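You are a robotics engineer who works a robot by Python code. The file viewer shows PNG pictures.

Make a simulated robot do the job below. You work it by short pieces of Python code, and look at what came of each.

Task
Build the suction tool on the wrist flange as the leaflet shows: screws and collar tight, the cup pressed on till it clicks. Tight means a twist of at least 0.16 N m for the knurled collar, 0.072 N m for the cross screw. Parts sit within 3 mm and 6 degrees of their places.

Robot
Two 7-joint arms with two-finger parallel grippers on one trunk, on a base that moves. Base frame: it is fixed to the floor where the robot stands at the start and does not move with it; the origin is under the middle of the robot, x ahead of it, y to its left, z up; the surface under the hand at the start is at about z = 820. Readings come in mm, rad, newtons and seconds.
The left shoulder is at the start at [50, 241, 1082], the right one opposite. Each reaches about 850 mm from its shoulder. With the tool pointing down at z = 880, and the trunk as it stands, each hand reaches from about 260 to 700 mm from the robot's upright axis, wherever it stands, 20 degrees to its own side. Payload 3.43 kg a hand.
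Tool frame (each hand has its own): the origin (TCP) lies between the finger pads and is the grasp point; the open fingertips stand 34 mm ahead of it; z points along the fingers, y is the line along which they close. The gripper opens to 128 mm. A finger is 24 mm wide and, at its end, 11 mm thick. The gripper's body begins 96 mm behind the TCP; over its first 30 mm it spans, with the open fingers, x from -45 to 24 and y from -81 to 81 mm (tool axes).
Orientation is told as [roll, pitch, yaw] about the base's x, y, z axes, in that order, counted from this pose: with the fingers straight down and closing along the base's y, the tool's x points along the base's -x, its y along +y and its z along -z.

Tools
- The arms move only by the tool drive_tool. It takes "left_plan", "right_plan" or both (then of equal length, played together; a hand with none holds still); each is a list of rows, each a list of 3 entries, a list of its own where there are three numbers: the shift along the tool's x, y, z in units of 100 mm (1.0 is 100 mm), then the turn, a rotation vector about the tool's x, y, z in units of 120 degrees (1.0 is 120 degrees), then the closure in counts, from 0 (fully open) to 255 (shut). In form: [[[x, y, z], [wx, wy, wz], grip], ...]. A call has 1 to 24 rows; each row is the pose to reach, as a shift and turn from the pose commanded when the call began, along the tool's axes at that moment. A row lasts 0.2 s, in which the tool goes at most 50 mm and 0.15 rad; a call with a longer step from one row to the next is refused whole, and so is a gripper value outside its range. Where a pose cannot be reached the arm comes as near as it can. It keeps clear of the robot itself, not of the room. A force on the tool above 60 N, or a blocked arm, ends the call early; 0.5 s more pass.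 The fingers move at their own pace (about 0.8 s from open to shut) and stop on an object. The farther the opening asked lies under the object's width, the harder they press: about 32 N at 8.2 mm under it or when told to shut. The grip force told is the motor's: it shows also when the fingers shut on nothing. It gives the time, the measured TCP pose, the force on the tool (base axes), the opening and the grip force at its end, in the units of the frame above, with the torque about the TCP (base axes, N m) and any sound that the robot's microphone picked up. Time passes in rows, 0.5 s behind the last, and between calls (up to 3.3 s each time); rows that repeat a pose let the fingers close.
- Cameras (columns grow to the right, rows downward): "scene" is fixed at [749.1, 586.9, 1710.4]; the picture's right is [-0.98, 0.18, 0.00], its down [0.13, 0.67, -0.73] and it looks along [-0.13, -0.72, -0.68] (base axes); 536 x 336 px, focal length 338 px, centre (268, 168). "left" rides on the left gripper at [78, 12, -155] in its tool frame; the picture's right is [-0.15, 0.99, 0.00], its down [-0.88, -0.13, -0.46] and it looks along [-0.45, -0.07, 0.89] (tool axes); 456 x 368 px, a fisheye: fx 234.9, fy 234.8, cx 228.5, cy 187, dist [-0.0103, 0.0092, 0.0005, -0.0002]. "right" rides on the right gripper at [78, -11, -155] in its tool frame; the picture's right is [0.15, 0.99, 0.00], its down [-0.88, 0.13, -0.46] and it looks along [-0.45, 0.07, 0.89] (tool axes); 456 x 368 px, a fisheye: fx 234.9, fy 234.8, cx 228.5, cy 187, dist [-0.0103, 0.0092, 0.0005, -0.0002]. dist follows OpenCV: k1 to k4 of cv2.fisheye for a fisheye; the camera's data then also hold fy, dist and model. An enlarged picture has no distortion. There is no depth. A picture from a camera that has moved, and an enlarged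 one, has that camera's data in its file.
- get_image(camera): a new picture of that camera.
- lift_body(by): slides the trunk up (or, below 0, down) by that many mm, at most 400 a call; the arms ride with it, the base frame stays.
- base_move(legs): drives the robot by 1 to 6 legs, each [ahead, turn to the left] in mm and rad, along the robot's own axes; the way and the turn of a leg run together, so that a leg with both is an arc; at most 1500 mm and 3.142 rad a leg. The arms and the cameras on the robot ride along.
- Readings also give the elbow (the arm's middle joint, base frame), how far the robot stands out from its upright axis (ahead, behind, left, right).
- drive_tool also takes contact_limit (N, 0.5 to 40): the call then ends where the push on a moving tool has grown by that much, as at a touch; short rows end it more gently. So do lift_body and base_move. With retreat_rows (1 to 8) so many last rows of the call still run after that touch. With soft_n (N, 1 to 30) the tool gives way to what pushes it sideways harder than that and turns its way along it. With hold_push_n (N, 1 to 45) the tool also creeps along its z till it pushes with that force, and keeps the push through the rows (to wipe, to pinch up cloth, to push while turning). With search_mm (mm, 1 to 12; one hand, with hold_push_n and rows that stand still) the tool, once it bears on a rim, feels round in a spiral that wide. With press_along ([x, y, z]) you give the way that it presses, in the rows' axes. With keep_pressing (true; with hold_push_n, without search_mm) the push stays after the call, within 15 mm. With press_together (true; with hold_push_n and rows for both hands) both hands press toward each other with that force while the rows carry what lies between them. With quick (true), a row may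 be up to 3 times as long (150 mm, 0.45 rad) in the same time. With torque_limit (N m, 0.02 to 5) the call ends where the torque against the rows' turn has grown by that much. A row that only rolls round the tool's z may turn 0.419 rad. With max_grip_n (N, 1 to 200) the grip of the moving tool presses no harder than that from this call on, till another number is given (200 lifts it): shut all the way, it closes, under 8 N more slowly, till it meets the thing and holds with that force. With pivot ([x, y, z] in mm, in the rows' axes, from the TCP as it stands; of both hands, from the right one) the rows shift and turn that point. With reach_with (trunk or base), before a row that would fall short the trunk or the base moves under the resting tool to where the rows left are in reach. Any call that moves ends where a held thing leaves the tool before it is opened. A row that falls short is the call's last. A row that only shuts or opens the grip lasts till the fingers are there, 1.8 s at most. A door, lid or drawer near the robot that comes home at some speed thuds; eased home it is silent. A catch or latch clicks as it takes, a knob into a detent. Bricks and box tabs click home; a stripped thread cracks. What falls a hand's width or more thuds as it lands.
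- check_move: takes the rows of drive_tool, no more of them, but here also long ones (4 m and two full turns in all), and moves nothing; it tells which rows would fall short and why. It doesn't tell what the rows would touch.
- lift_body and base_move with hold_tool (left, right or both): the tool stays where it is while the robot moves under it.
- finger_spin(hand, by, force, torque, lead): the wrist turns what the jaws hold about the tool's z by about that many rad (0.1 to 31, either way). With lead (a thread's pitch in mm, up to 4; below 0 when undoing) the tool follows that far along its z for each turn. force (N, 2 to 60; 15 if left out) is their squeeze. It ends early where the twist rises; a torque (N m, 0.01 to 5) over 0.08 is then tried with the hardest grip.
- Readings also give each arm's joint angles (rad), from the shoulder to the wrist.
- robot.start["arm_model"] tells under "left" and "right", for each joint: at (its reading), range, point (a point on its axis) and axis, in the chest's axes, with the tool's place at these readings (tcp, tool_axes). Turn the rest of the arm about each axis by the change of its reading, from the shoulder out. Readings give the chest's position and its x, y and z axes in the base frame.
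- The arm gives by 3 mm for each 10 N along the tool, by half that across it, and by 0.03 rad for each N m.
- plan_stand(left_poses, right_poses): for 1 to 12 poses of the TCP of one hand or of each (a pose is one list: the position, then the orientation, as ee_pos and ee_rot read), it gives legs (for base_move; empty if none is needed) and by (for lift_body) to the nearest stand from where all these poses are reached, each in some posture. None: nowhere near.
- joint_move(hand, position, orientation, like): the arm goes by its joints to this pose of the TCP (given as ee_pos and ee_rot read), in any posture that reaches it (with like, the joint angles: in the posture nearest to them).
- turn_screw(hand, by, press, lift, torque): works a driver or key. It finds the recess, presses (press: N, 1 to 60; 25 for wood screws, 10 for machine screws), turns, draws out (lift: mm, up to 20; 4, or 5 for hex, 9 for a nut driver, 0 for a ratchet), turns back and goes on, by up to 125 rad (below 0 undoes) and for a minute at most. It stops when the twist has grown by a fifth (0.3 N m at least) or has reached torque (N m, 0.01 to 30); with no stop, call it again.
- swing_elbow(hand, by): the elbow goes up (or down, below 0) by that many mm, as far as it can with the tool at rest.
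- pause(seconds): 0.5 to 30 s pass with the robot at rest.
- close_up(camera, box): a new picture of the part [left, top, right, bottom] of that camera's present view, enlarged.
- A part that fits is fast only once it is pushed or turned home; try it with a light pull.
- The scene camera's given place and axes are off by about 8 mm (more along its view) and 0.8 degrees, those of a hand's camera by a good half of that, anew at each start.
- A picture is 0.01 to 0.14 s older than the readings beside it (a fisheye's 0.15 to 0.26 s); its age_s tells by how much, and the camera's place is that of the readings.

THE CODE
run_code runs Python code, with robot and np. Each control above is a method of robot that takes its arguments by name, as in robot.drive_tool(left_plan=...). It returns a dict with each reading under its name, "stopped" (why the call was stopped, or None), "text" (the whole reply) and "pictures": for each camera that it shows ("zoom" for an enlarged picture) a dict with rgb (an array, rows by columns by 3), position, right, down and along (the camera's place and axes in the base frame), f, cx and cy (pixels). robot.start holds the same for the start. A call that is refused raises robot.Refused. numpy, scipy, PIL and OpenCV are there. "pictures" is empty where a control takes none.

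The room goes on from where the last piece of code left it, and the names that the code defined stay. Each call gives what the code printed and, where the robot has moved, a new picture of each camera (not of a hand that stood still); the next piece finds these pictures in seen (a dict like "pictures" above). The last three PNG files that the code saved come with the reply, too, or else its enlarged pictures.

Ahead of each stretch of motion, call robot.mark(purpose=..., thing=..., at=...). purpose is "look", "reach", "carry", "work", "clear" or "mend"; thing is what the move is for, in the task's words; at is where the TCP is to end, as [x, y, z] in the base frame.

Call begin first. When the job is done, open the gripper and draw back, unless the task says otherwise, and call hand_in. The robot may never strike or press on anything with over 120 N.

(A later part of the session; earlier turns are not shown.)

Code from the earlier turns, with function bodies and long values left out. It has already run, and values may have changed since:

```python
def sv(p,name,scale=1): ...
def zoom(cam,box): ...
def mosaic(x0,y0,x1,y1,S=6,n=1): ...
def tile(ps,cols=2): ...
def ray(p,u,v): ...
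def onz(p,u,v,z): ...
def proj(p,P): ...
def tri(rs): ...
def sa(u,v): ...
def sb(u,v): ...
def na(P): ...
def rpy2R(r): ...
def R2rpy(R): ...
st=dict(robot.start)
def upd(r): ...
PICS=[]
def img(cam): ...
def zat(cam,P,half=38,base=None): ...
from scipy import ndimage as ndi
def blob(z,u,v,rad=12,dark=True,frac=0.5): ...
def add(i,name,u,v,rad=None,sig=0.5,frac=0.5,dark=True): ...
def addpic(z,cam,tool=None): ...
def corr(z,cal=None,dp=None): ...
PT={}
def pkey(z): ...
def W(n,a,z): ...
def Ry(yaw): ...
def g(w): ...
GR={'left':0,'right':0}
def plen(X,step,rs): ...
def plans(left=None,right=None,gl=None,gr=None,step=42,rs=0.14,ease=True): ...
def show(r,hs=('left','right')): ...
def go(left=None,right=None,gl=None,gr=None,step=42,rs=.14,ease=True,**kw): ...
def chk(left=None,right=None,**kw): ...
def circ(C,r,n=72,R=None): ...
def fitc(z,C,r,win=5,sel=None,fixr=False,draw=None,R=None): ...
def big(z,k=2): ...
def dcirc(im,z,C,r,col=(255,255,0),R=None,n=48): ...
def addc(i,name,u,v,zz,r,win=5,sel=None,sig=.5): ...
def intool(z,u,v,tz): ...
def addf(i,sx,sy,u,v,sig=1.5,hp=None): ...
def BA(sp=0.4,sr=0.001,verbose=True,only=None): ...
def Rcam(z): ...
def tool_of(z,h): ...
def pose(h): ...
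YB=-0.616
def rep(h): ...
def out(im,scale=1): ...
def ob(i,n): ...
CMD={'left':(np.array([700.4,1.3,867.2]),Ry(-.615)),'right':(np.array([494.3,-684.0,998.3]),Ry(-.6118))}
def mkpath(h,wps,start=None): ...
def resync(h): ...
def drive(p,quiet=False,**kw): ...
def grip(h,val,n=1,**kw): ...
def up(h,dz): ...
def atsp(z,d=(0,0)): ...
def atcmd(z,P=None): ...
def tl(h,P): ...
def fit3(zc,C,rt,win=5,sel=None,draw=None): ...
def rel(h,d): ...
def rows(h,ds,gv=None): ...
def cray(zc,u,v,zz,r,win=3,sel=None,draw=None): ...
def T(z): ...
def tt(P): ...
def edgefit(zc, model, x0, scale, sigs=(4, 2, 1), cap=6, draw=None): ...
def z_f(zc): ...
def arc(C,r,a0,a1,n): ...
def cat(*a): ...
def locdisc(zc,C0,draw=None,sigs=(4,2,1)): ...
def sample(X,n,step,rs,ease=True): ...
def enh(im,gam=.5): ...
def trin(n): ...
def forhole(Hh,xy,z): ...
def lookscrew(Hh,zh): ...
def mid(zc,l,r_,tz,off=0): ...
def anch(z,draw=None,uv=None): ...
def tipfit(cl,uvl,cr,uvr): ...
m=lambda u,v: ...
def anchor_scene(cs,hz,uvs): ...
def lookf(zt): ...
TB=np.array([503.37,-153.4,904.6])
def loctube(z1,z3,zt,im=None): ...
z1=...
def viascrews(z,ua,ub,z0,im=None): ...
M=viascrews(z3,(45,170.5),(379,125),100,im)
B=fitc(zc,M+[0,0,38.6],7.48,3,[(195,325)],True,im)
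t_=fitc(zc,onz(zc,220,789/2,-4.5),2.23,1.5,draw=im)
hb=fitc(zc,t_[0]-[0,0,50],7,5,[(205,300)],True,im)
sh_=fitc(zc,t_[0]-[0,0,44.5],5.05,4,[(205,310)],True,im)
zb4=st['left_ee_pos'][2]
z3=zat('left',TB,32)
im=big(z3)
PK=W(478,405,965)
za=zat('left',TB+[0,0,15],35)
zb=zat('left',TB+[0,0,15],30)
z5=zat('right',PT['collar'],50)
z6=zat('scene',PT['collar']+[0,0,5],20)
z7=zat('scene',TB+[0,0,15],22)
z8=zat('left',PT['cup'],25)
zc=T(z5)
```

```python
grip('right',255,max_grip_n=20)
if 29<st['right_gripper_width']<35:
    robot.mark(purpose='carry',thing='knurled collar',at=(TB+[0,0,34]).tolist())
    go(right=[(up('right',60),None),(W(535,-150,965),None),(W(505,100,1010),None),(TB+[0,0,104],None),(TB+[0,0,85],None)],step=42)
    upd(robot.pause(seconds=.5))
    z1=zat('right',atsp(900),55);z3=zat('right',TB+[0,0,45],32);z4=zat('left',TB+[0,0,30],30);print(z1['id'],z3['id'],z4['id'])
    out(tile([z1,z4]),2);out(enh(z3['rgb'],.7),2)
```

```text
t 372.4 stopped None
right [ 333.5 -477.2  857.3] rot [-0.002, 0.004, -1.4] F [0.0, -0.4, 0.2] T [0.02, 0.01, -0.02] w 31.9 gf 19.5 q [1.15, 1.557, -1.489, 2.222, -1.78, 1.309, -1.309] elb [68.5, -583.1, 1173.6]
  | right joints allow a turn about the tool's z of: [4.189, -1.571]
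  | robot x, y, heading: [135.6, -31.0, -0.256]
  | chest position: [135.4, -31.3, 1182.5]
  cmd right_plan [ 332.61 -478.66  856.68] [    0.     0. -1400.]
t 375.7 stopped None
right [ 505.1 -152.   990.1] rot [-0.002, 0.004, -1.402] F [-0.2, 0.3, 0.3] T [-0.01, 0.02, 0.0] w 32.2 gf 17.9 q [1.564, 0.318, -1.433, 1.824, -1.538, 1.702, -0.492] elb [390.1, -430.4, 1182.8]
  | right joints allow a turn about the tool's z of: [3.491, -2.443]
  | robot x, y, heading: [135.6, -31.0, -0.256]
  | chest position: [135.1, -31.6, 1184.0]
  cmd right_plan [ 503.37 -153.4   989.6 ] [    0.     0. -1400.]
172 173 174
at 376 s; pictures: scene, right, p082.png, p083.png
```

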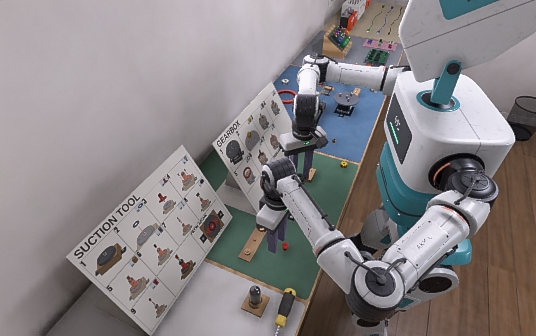

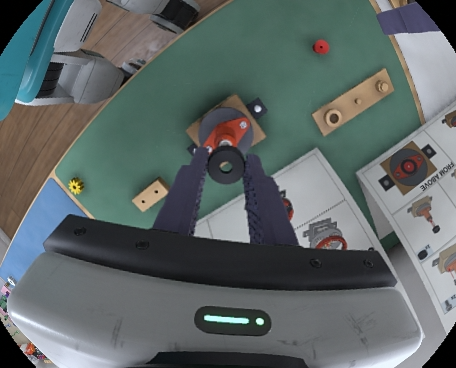

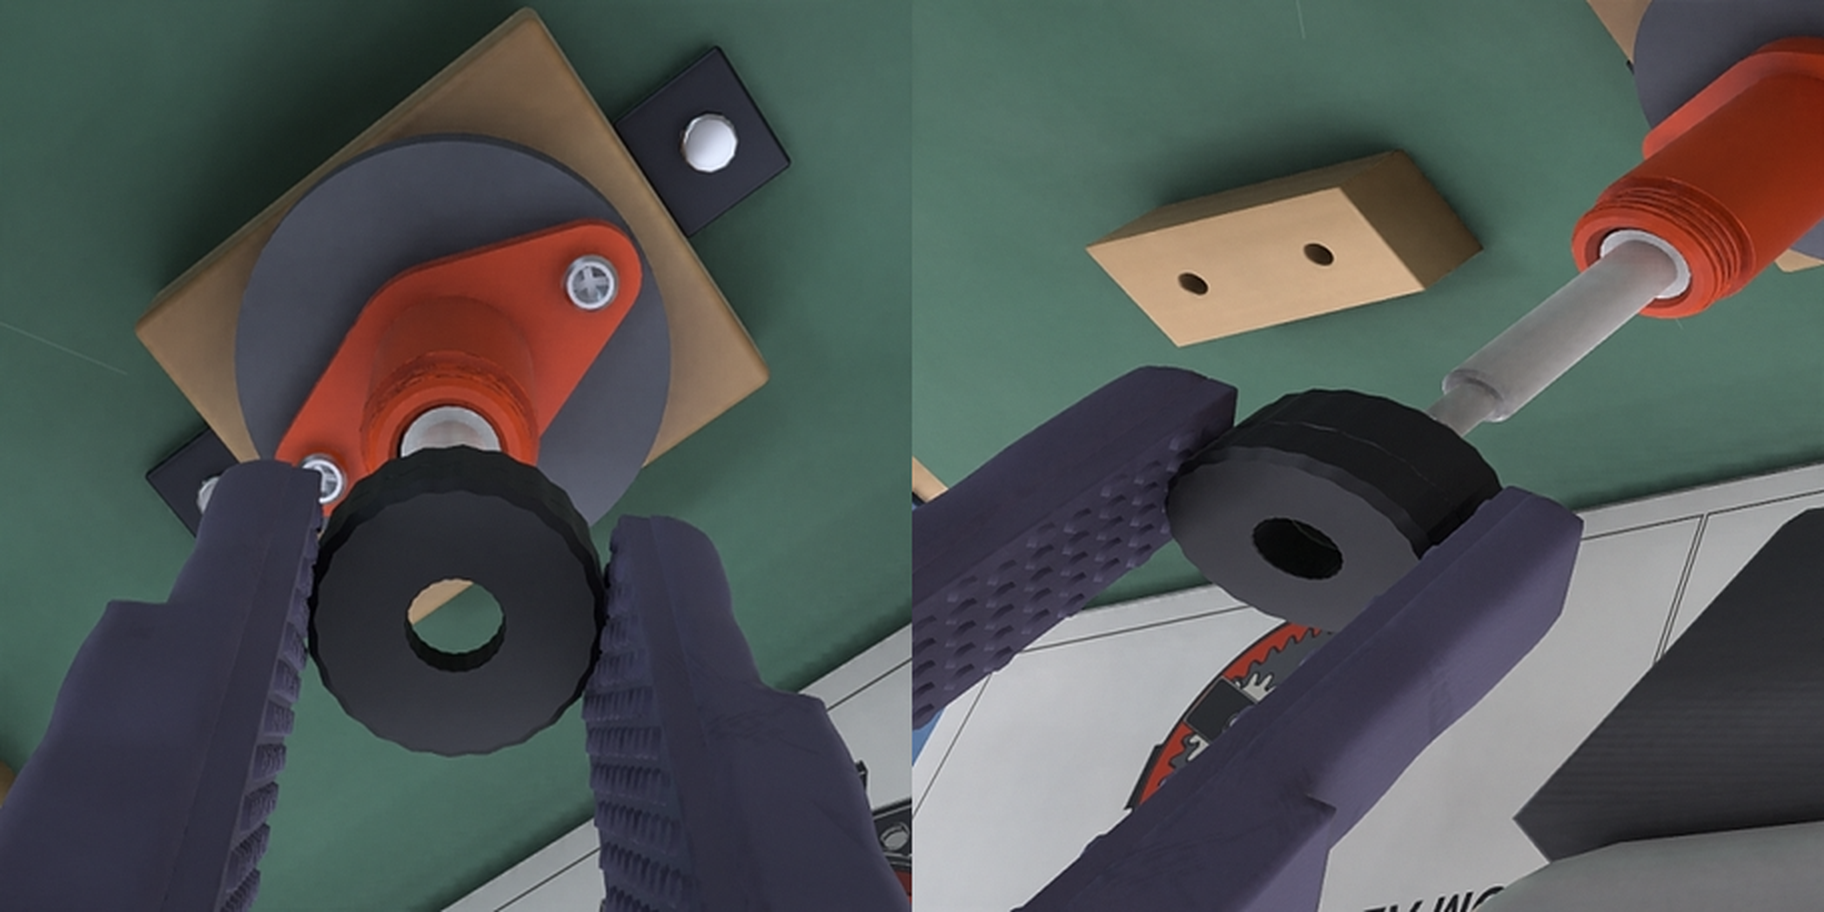

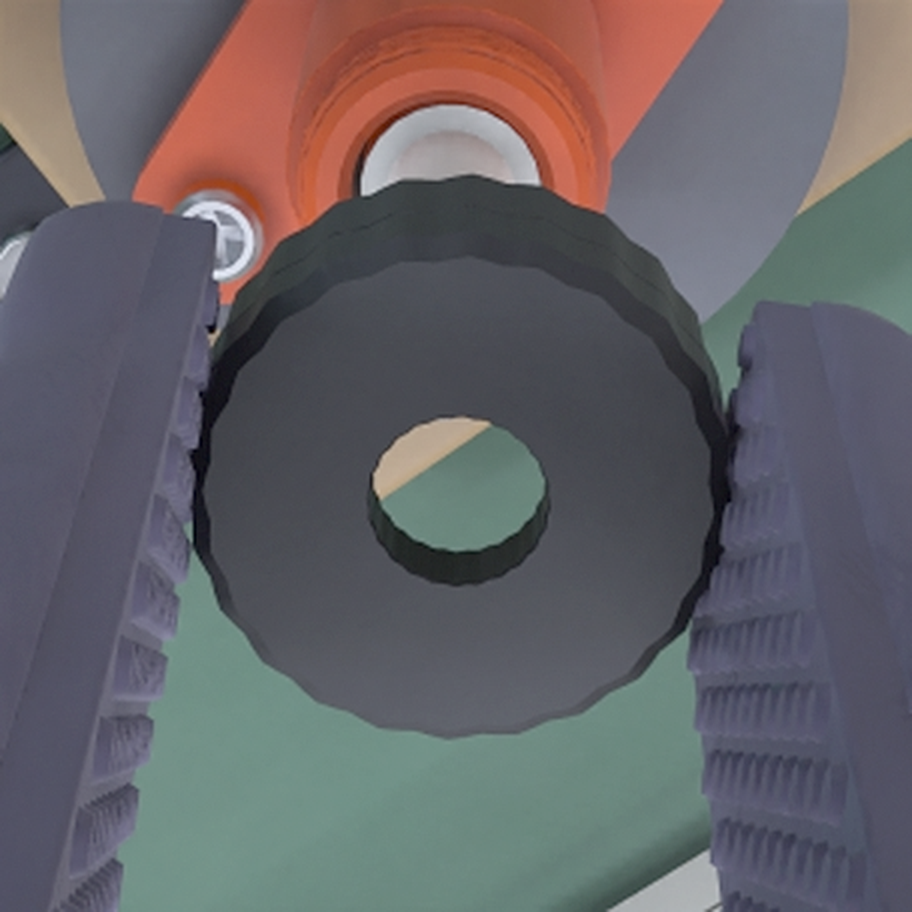

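```python
def shifted(z,ref,cref): c_=corr(z);c_['position']=c_['position']+cref['position']-corr(ref)['position'];return c_
zl=zat('left',atsp(865),45);il=big(zl);cl0=anch(zl,il);cl=shifted(z4,zl,cl0);cr=anch(z1);i1=big(z1);i2=big(z4)
ct=tri([cray(cr,227.5,312.5,966,5.5,2,[(20,160),(200,340)],i1),cray(cl,(1297-912)/2,548/2,966,5.5,2,None,i2)]);print('collar top',ct)
PLT=tri([ray(shifted(PICS[167],zl,cl0),883/1.18-536,297/1.18),ray(anch(PICS[166]),269/1.18,342/1.18)]);print('plunger top',PLT);PLT=PLT[0]
dcirc(i1,cr,TB-[0,0,1],7.48,(0,255,255));dcirc(i2,cl,TB,8.4,(0,255,255))
d=PLT-ct[0];print(d)
if np.hypot(*d[:2])<3.5:
    p0=CMD['right'][0];go(right=[(p0+[d[0],d[1],-4],None),(p0+[d[0],d[1],d[2]-1],None)],step=6,contact_limit=2)
    upd(robot.pause(seconds=.5))
    z1=zat('right',atsp(900),55);z3=zat('right',TB+[0,0,43],32);z4=zat('left',TB+[0,0,30],30);print(z1['id'],z3['id'],z4['id'])
    out(tile([enh(z3['rgb'],.7),z4]),2)
out(tile([i1,i2]))
```

```text
left shift [ 0.15 -0.86 -0.79] 3.273873440634682
right shift [-0.    1.94 -0.9 ] 2.651997711852812
collar top (array([ 505.07, -151.16,  968.16]), array([0.32, 0.32]))
left shift [ 0.8  -1.02 -4.7 ] 2.684267163175047
plunger top (array([ 503.63, -153.77,  944.45]), array([0.45, 0.45]))
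[ -1.44  -2.61 -23.71]
t 378.0 stopped None
right [ 503.7 -155.8  964.4] rot [-0.002, 0.004, -1.4] F [-0.4, 0.1, 0.4] T [0.0, 0.02, 0.02] w 32.2 gf 18.9 q [1.524, 0.33, -1.466, 1.84, -1.587, 1.667, -0.496] elb [388.8, -433.0, 1174.7]
  | right joints allow a turn about the tool's z of: [3.491, -2.443]
  | robot x, y, heading: [135.6, -31.0, -0.256]
  | chest position: [135.1, -31.6, 1184.0]
  cmd right_plan [ 501.93 -156.01  964.89] [    0.     0. -1400.]
176 177 178
at 379 s; pictures: scene, right, p084.png, p085.png
```

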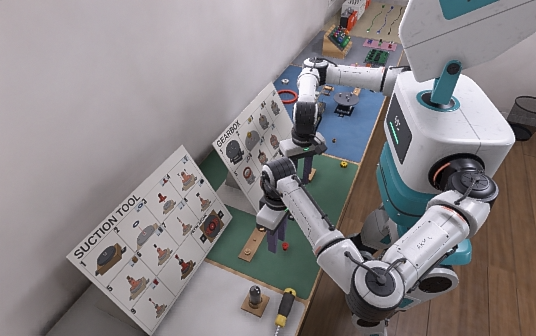

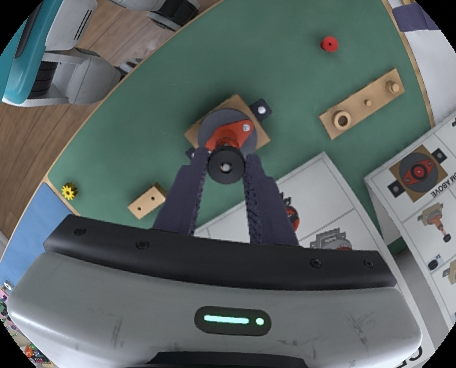

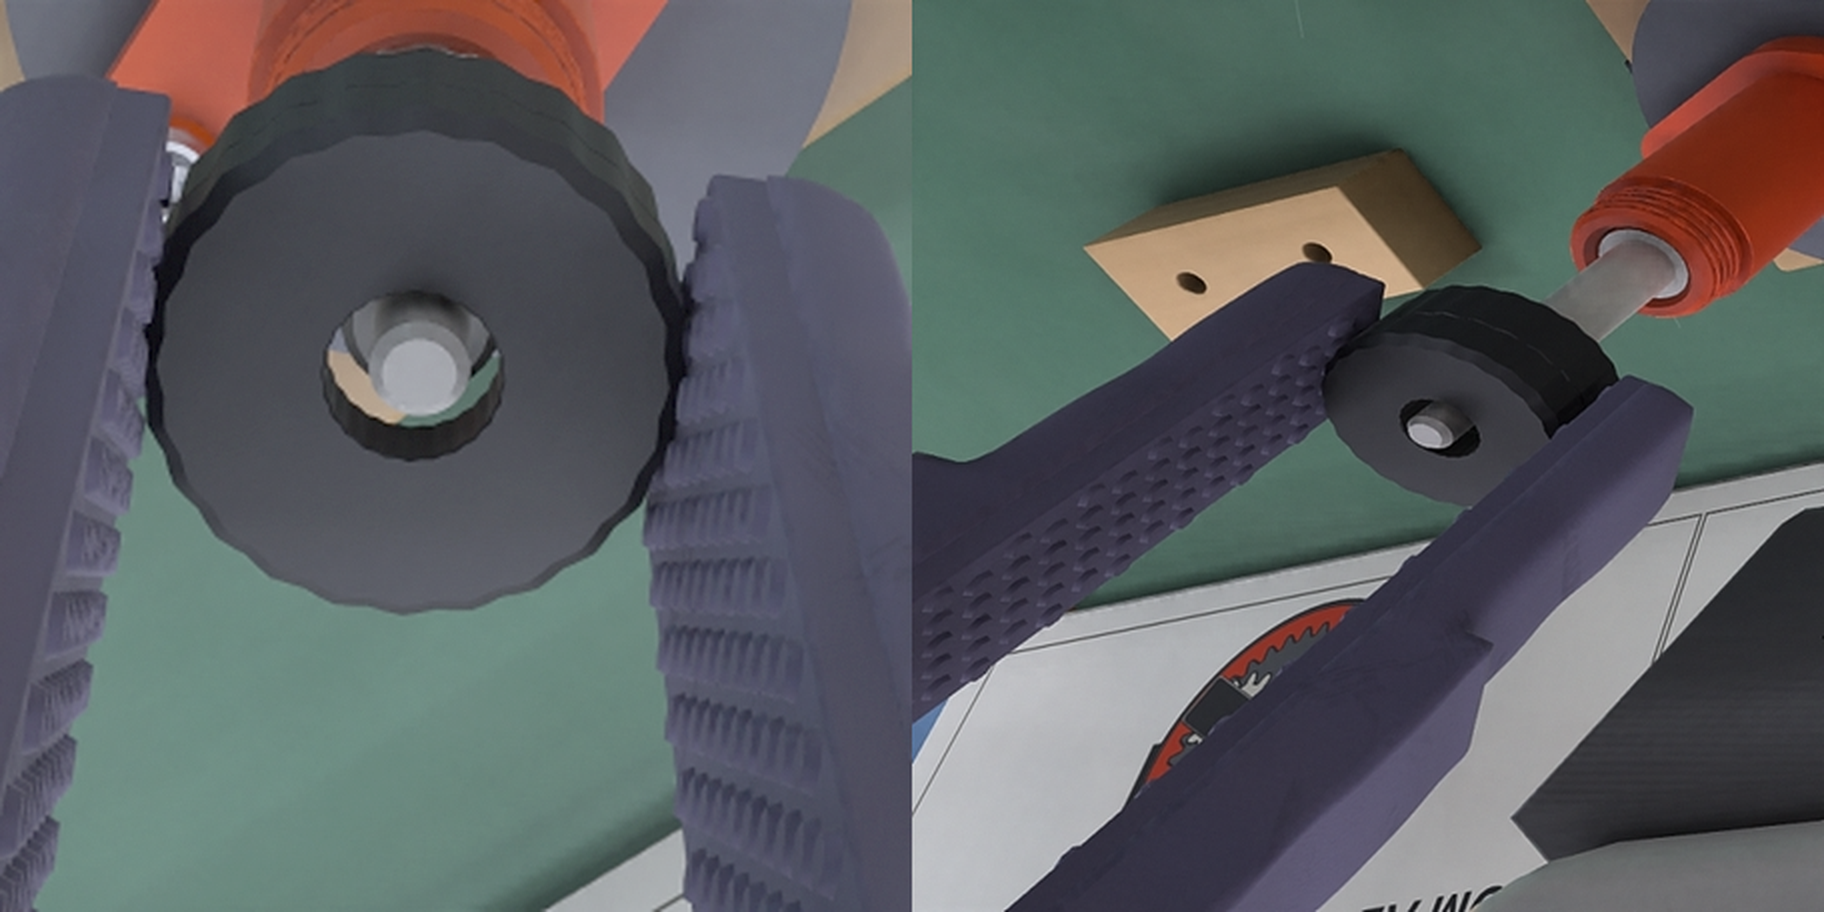

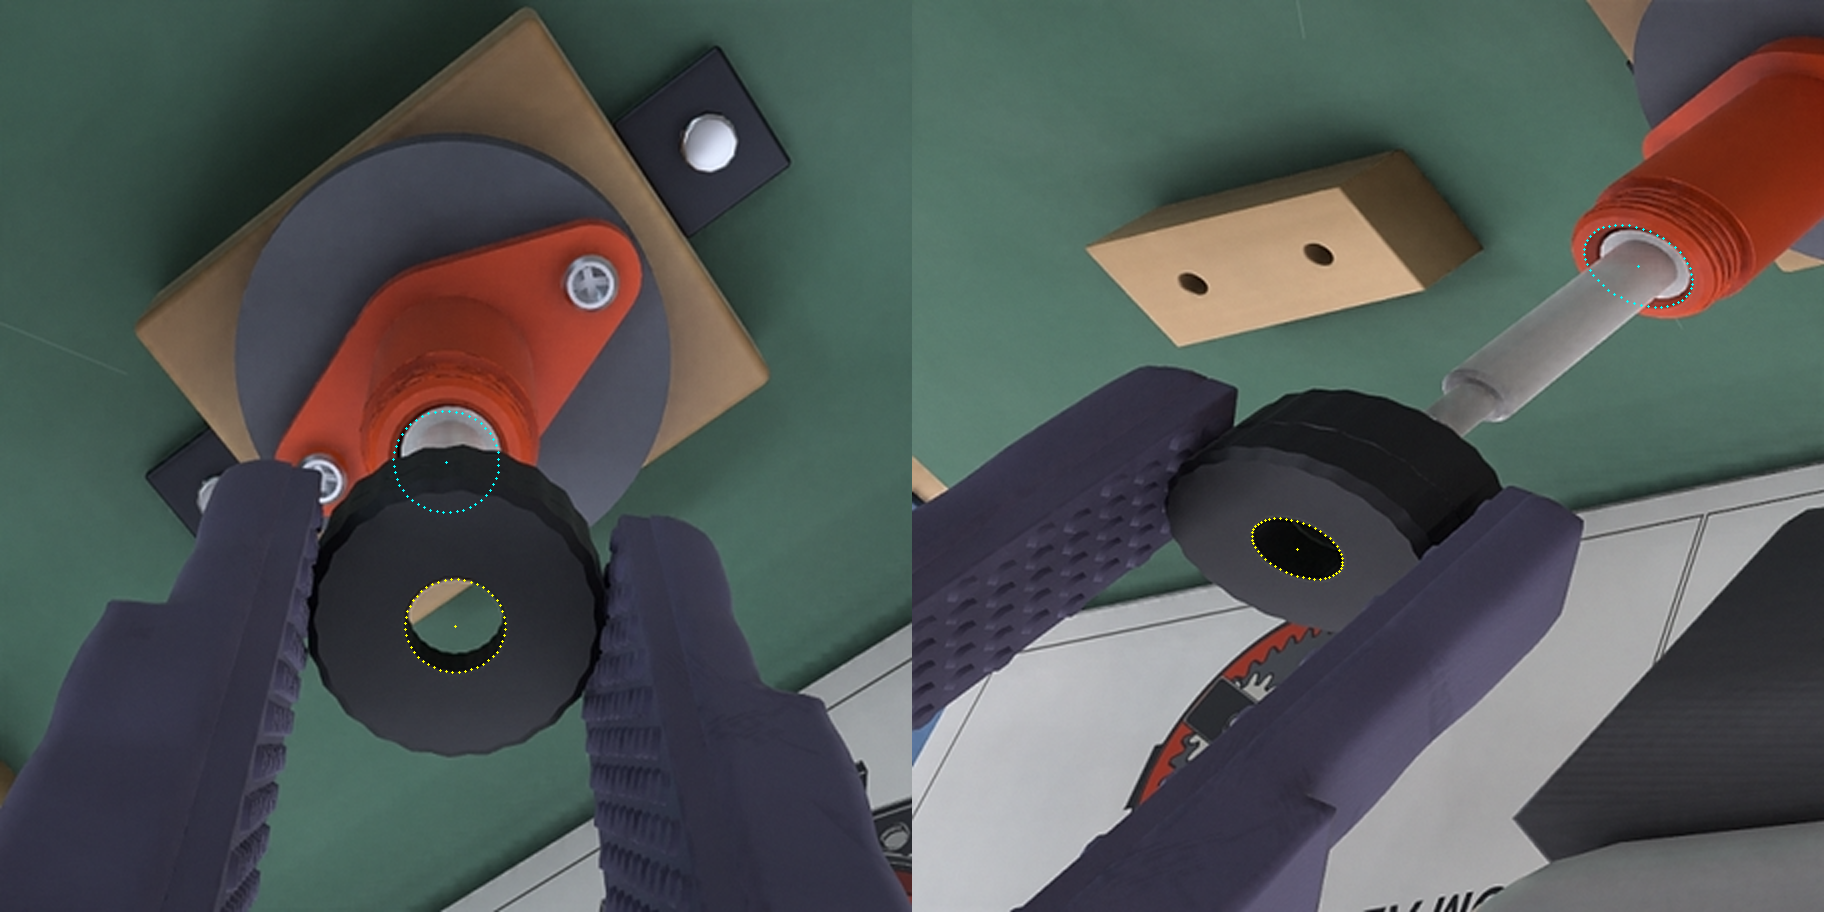

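```python
cr=corr(z3);cl=corr(z4)
ct=tri([cray(cr,206,188,941,5.5,2,[(10,170),(190,235),(315,350)]),cray(cl,(1439-912)/2,428/2,941,5.5,2,[(0,70),(150,260)])]);pt=tri([cray(cr,210,187,943,2.22,1.5),ray(cl,(1426-912)/2,434/2)]);print(ct,pt)
d=CMD['right'][1].T@(pt[0]-ct[0]);print(d)
print('disc',tt(locdisc(T(z1),tt([1,0.5,110]))[0]))
zb4=st['right_ee_pos'][2]
if np.hypot(*d[:2])<2:
    drive(rows('right',[[d[0],d[1],z_] for z_ in(.3,1.2,2.2,3.5,5.5,9,13,17,19.5,21,22,22.8,23.5,24.2,24.9,25.6,26.3)]),contact_limit=3)
    print(zb4-st['right_ee_pos'][2])
    z1=zat('right',atsp(890),58);z4=zat('left',TB+[0,0,10],30);print(z1['id'],z4['id'])
    im=big(z1);print('disc',tt(locdisc(T(z1),tt([0,0,86]),im)[0]));dcirc(im,T(z1),tt([.1,.1,23]),5.5);out(tile([im,big(z4)]))
```

```text
(array([ 502.89, -156.14,  942.18]), array([0.11, 0.11])) (array([ 502.74, -154.61,  944.93]), array([0.02, 0.02]))
[ 1.54  0.11 -2.75]
disc [  1.08   0.32 109.79]
t 382.4 stopped None
right [ 503.2 -154.2  938.6] rot [-0.002, 0.004, -1.4] F [-0.1, 0.7, 0.3] T [0.05, 0.02, 0.02] w 32.2 gf 18.2 q [1.48, 0.33, -1.504, 1.84, -1.639, 1.627, -0.496] elb [391.7, -431.5, 1158.8]
  | right joints allow a turn about the tool's z of: [3.491, -2.443]
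  | robot x, y, heading: [135.6, -31.0, -0.256]
  | chest position: [135.1, -31.6, 1184.0]
  cmd right_plan [ 501.78 -154.48  938.59] [    0.     0. -1400.]
25.899999999999977
179 180
disc [-0.23  0.05 84.19]
at 382 s; pictures: scene, right, p086.png
```

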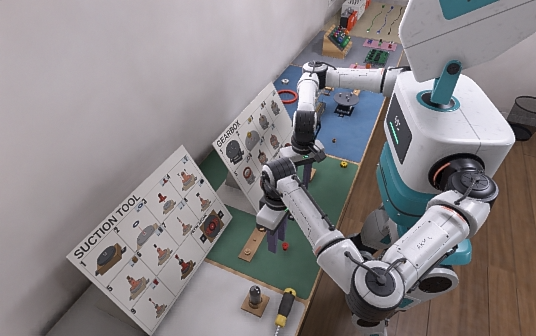

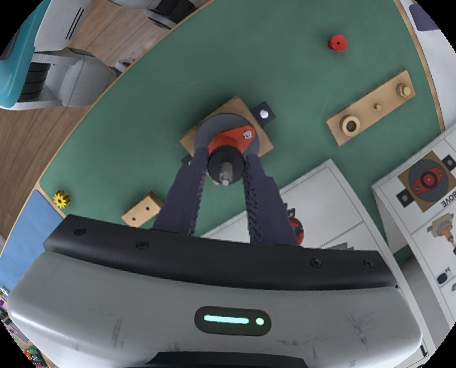

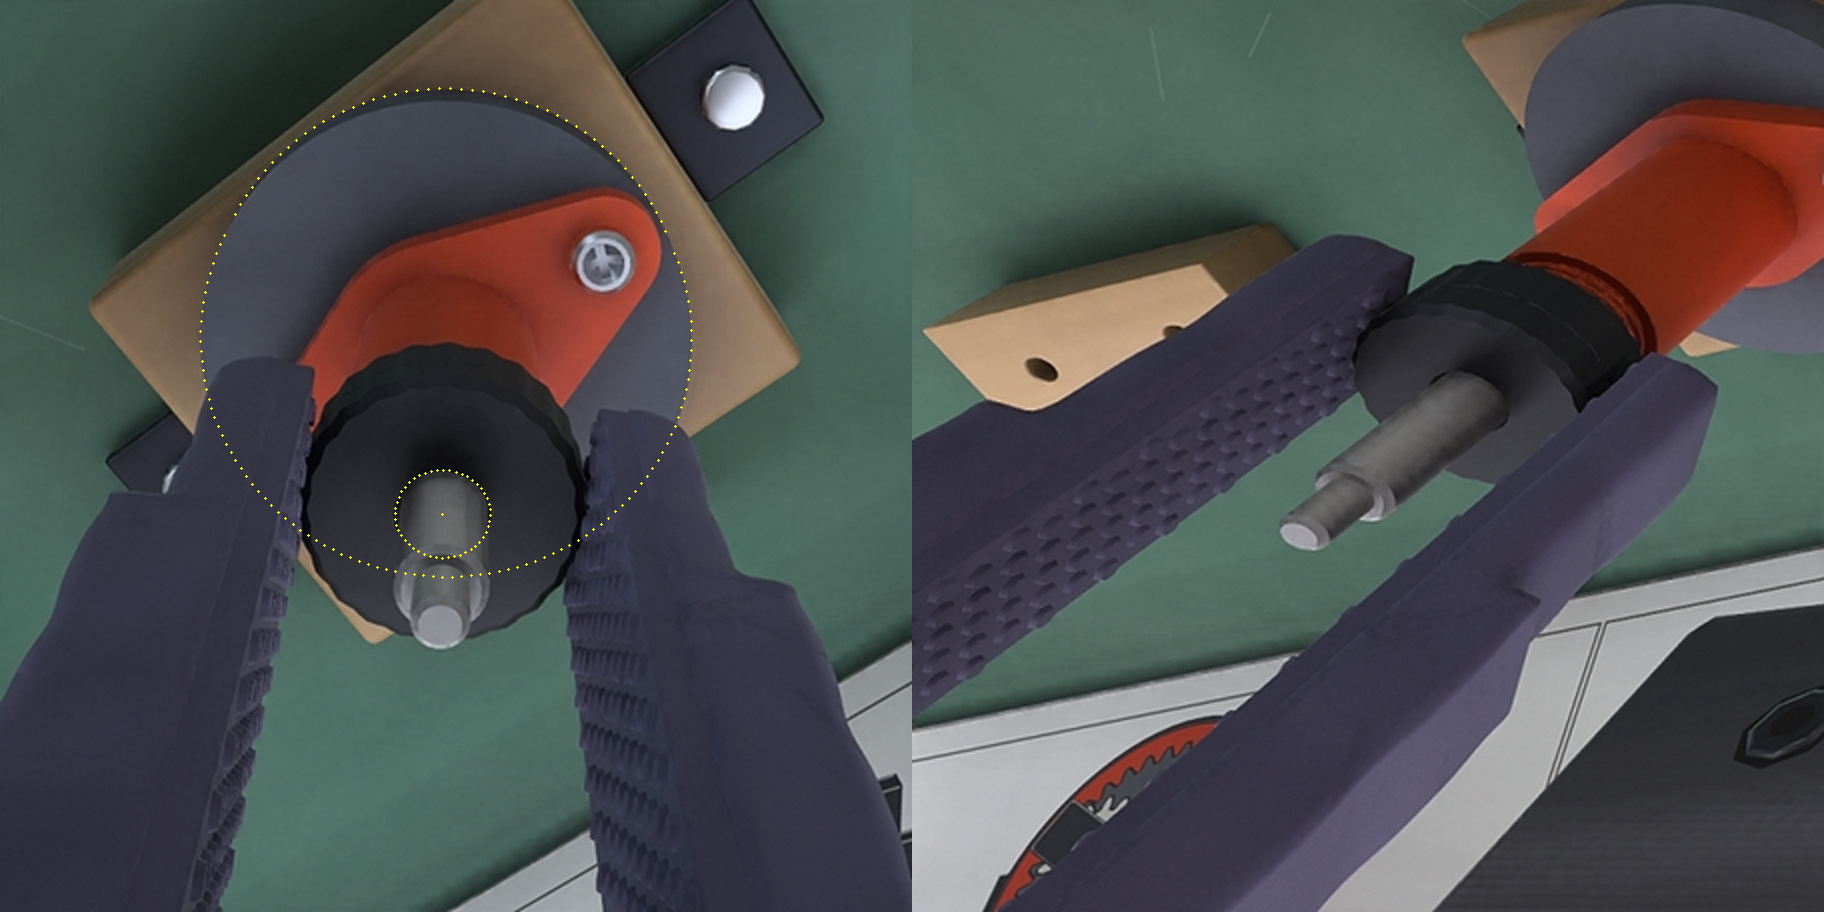

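```python
zb4=st['right_ee_pos'][2]
drive(rows('right',[[.2,0,z_] for z_ in np.arange(.6,6.1,.6)]),contact_limit=3)
print(zb4-st['right_ee_pos'][2])
z1=zat('right',atsp(890),58);z4=zat('left',TB+[0,0,10],30);print(z1['id'],z4['id'])
im=big(z1);print('disc',tt(locdisc(T(z1),tt([0,0,83]),im)[0]));dcirc(im,T(z1),tt([.1,.1,23]),5.5);out(tile([im,big(z4)]))
# thread pitch from an earlier side view
c_=anch(PICS[105]);dv=c_['position']-TB;dv[2]=0;dv/=np.linalg.norm(dv);zz=np.arange(906,893,-.1);q=proj(c_,np.array([np.r_[TB[:2],z_]+11.5*dv for z_ in zz]))
v=ndi.map_coordinates(PICS[105]['rgb'][...,0].astype(float),[q[:,1]-.5,q[:,0]-.5],order=3);print([round(zz[i],1) for i in range(1,len(v)-1) if v[i]<v[i-1] and v[i]<v[i+1]])
```

```text
t 384.1 stopped stopped in row 6 (right hand): the force on the tool changed by as much as was asked; the commanded pose now lies on the row's line, as far along as the tool got
right [ 502.8 -153.4  938.1] rot [-0.002, 0.004, -1.402] F [0.6, -0.3, 0.1] T [0.0, 0.0, -0.01] w 32.2 gf 19.0 q [1.48, 0.33, -1.506, 1.84, -1.641, 1.627, -0.496] elb [386.7, -430.7, 1160.1]
  | right joints allow a turn about the tool's z of: [3.491, -2.443]
  | robot x, y, heading: [135.6, -31.0, -0.256]
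  | chest position: [135.1, -31.6, 1184.0]
  | stopped in row 6 (right hand): the force on the tool changed by as much as was asked; the commanded pose now lies on the row's line, as far along as the tool got
  cmd right_plan [ 502.67 -154.15  937.93] [   -0.88     2.91 -1400.32]
0.5
181 182
disc [-0.22  0.19 81.4 ]
left shift [-1.06 -1.23  0.57] 1.5557129031601384
[np.float64(905.2), np.float64(904.9), np.float64(904.5), np.float64(903.7), np.float64(902.2), np.float64(900.9), np.float64(900.6), np.float64(899.3), np.float64(897.8), np.float64(897.0), np.float64(896.4), np.float64(895.5), np.float64(895.0), np.float64(894.0), np.float64(893.2)]
at 384 s; pictures: scene, p087.png
```

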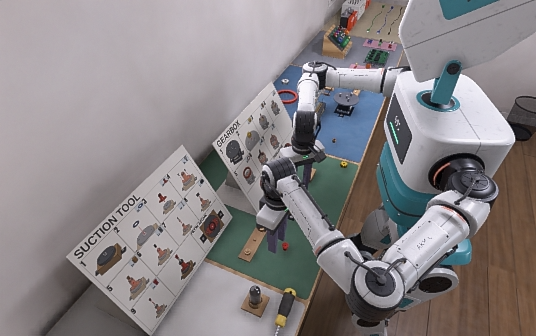

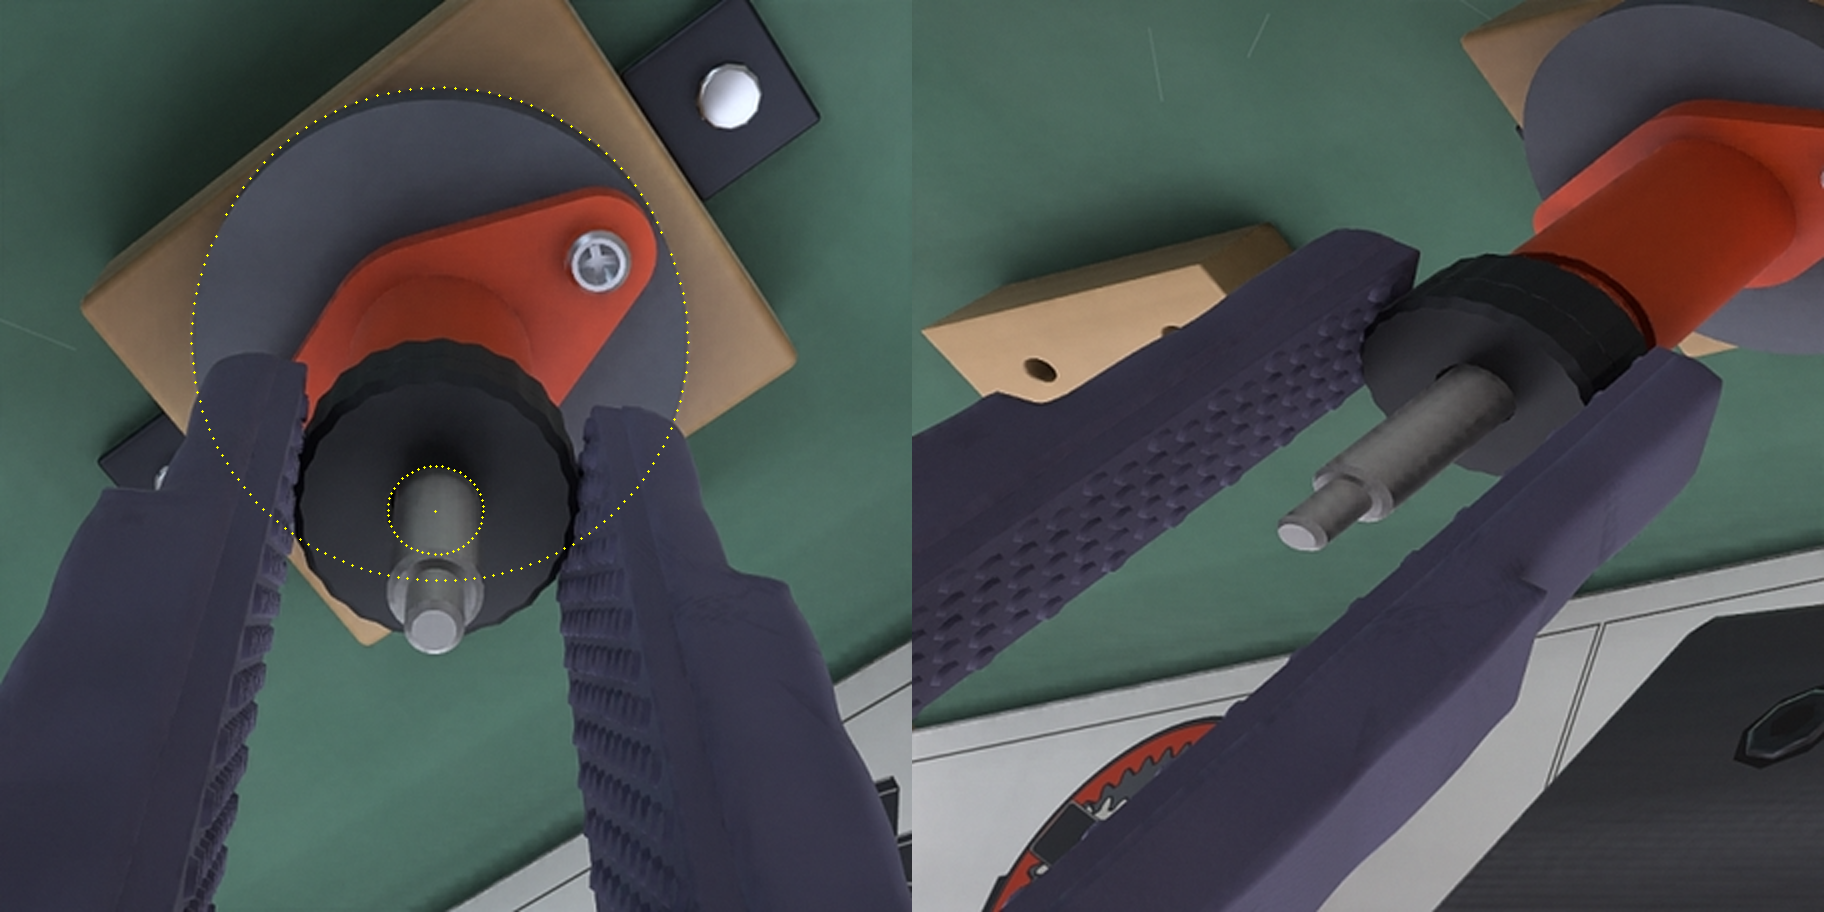

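```python
robot.mark(purpose='work',thing='knurled collar',at=up('right',-4).tolist())
r=upd(robot.finger_spin(hand='right',by=25,force=18,torque=0.28,lead=1.5));show(r,['right']);resync('right')
z1=zat('right',atsp(890),58);z4=zat('left',TB+[0,0,10],30);print(z1['id'],z4['id'])
im=big(z1);print('disc',tt(locdisc(T(z1),tt([0,0,78]),im)[0]));dcirc(im,T(z1),tt([.1,.1,23]),5.5);out(tile([im,big(z4)]))
```

```text
t 429.4 stopped the twist at the wrist rose to the torque asked for
right [ 503.1 -153.6  933.1] rot [-0.001, -0.003, 2.81] F [0.8, -0.7, 0.3] T [-0.01, 0.02, 0.0] w 49.1 gf 0.1 q [1.379, 0.321, -1.415, 1.841, -1.719, 1.709, 1.569] elb [387.0, -426.8, 1133.0]
  | robot x, y, heading: [135.6, -31.0, -0.256]
  | chest position: [135.1, -31.6, 1184.0]
  | fingers rolled: 18.239
  | strokes: 8
  | stopped: the twist at the wrist rose to the torque asked for
183 184
disc [ 1.61  0.56 76.54]
at 429 s; pictures: scene, right, p088.png
```

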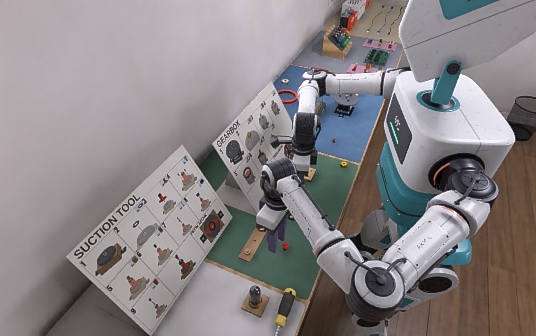

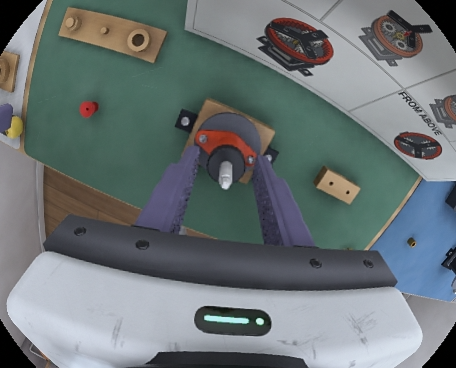

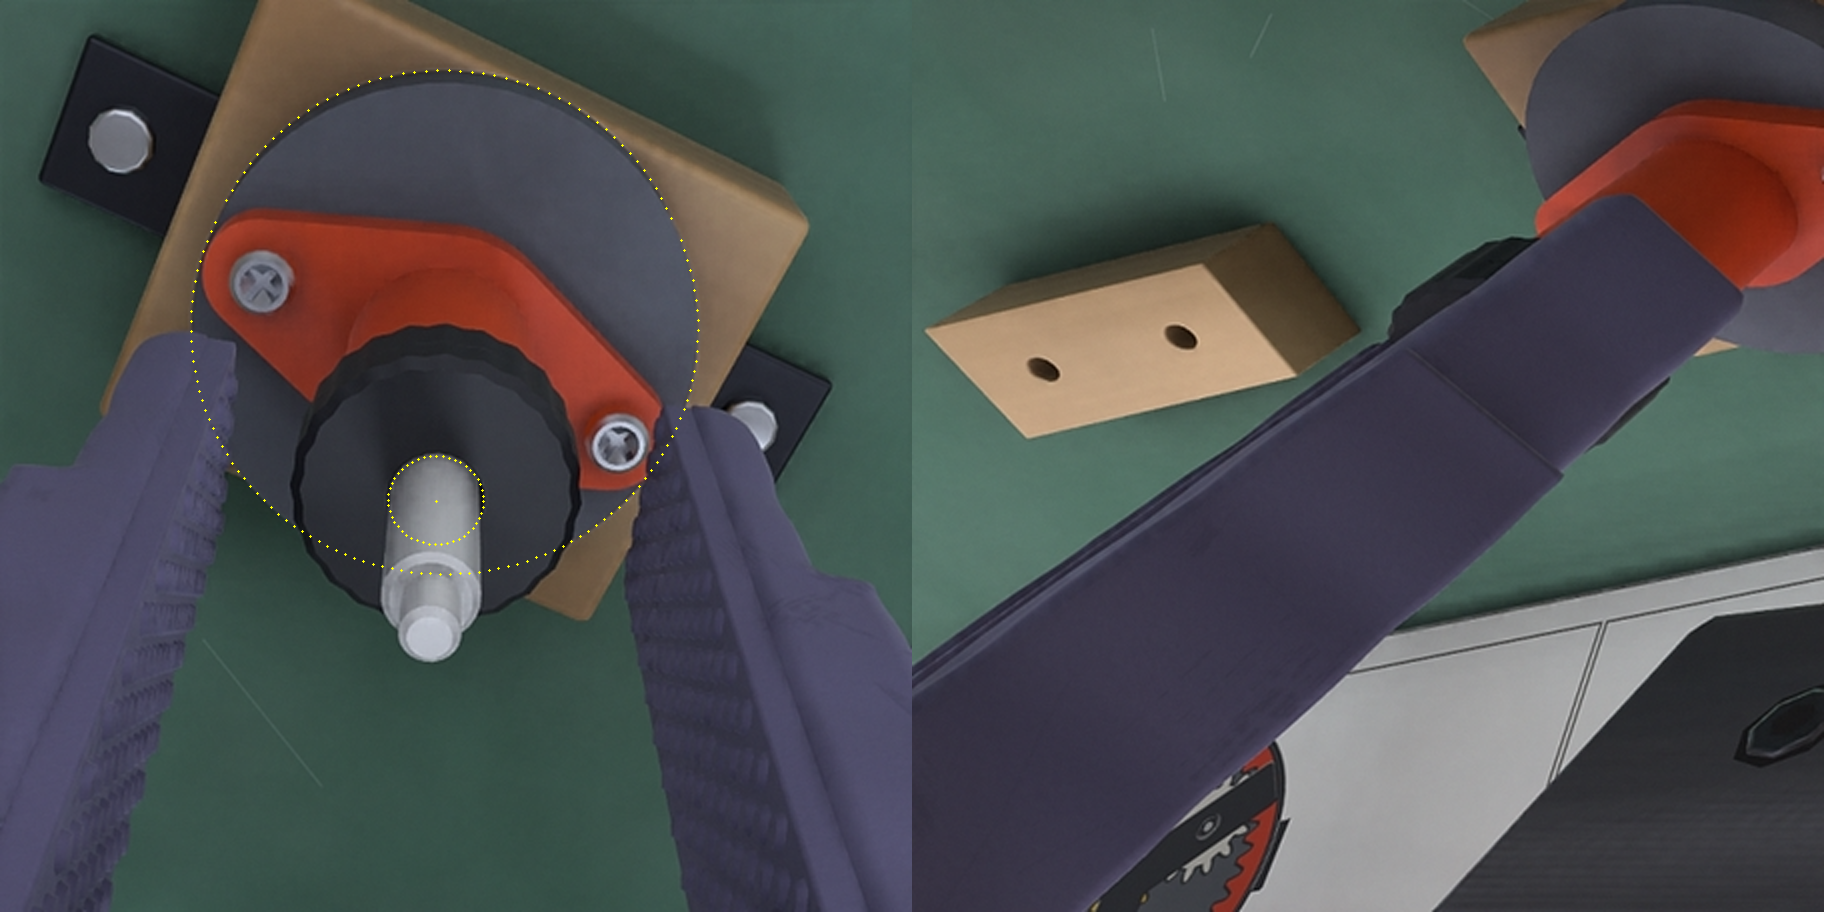

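```python
RP=W(480,-70,1000)
robot.mark(purpose='clear',thing='knurled collar',at=RP.tolist())
GR['right']=g(49)
go(right=[(up('right',58),None)],step=29,ease=False,quiet=True)
robot.mark(purpose='reach',thing='suction cup (left hand); right hand draws back',at=(PT['cup']+[0,0,22]).tolist())
go(right=[(RP,Ry(2.3))],left=[(PT['cup']+[0,0,85],Ry(YB)),(PT['cup']+[0,0,50],None)],step=40)
z1=zat('left',PT['cup'],35);z2=zat('scene',PT['cup'],18);z3=zat('right',TB+[0,0,5],32);z4=zat('right',PT['cup'],16);print([z['id'] for z in(z1,z2,z3,z4)])
out(tile([z1,z3]),2);out(tile([z2,z4]),1.75)
```

```text
t 432.2 stopped None
left [585.3   5.  886.5] rot [-0.002, -0.003, -0.616] F [0.3, 0.4, 0.3] T [0.02, -0.02, -0.01] w 33.7 gf 0.0 q [1.306, 0.684, -1.445, 1.887, 1.363, -1.59, 0.833] elb [532.5, 300.9, 1119.9]
right [ 353.2 -333.7  999.3] rot [0.001, 0.0, 2.308] F [-0.7, -0.4, 1.0] T [0.01, 0.02, 0.03] w 49.1 gf 0.2 q [1.466, 1.145, -1.227, 2.449, -1.405, 1.761, 1.887] elb [192.8, -580.4, 1175.5]
  | left joints allow a turn about the tool's z of: [3.84, -2.269]
  | right joints allow a turn about the tool's z of: [1.047, -4.887]
  | robot x, y, heading: [135.6, -31.0, -0.256]
  | chest position: [135.1, -31.6, 1183.8]
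  cmd left_plan [584.23   5.1  888.54] [   0.    0. -616.]
  cmd right_plan [ 352.9  -332.81 1000.  ] [   0.    0. 2300.]
[185, 186, 187, 188]
at 432 s; pictures: scene, right, left, p089.png, p090.png
```

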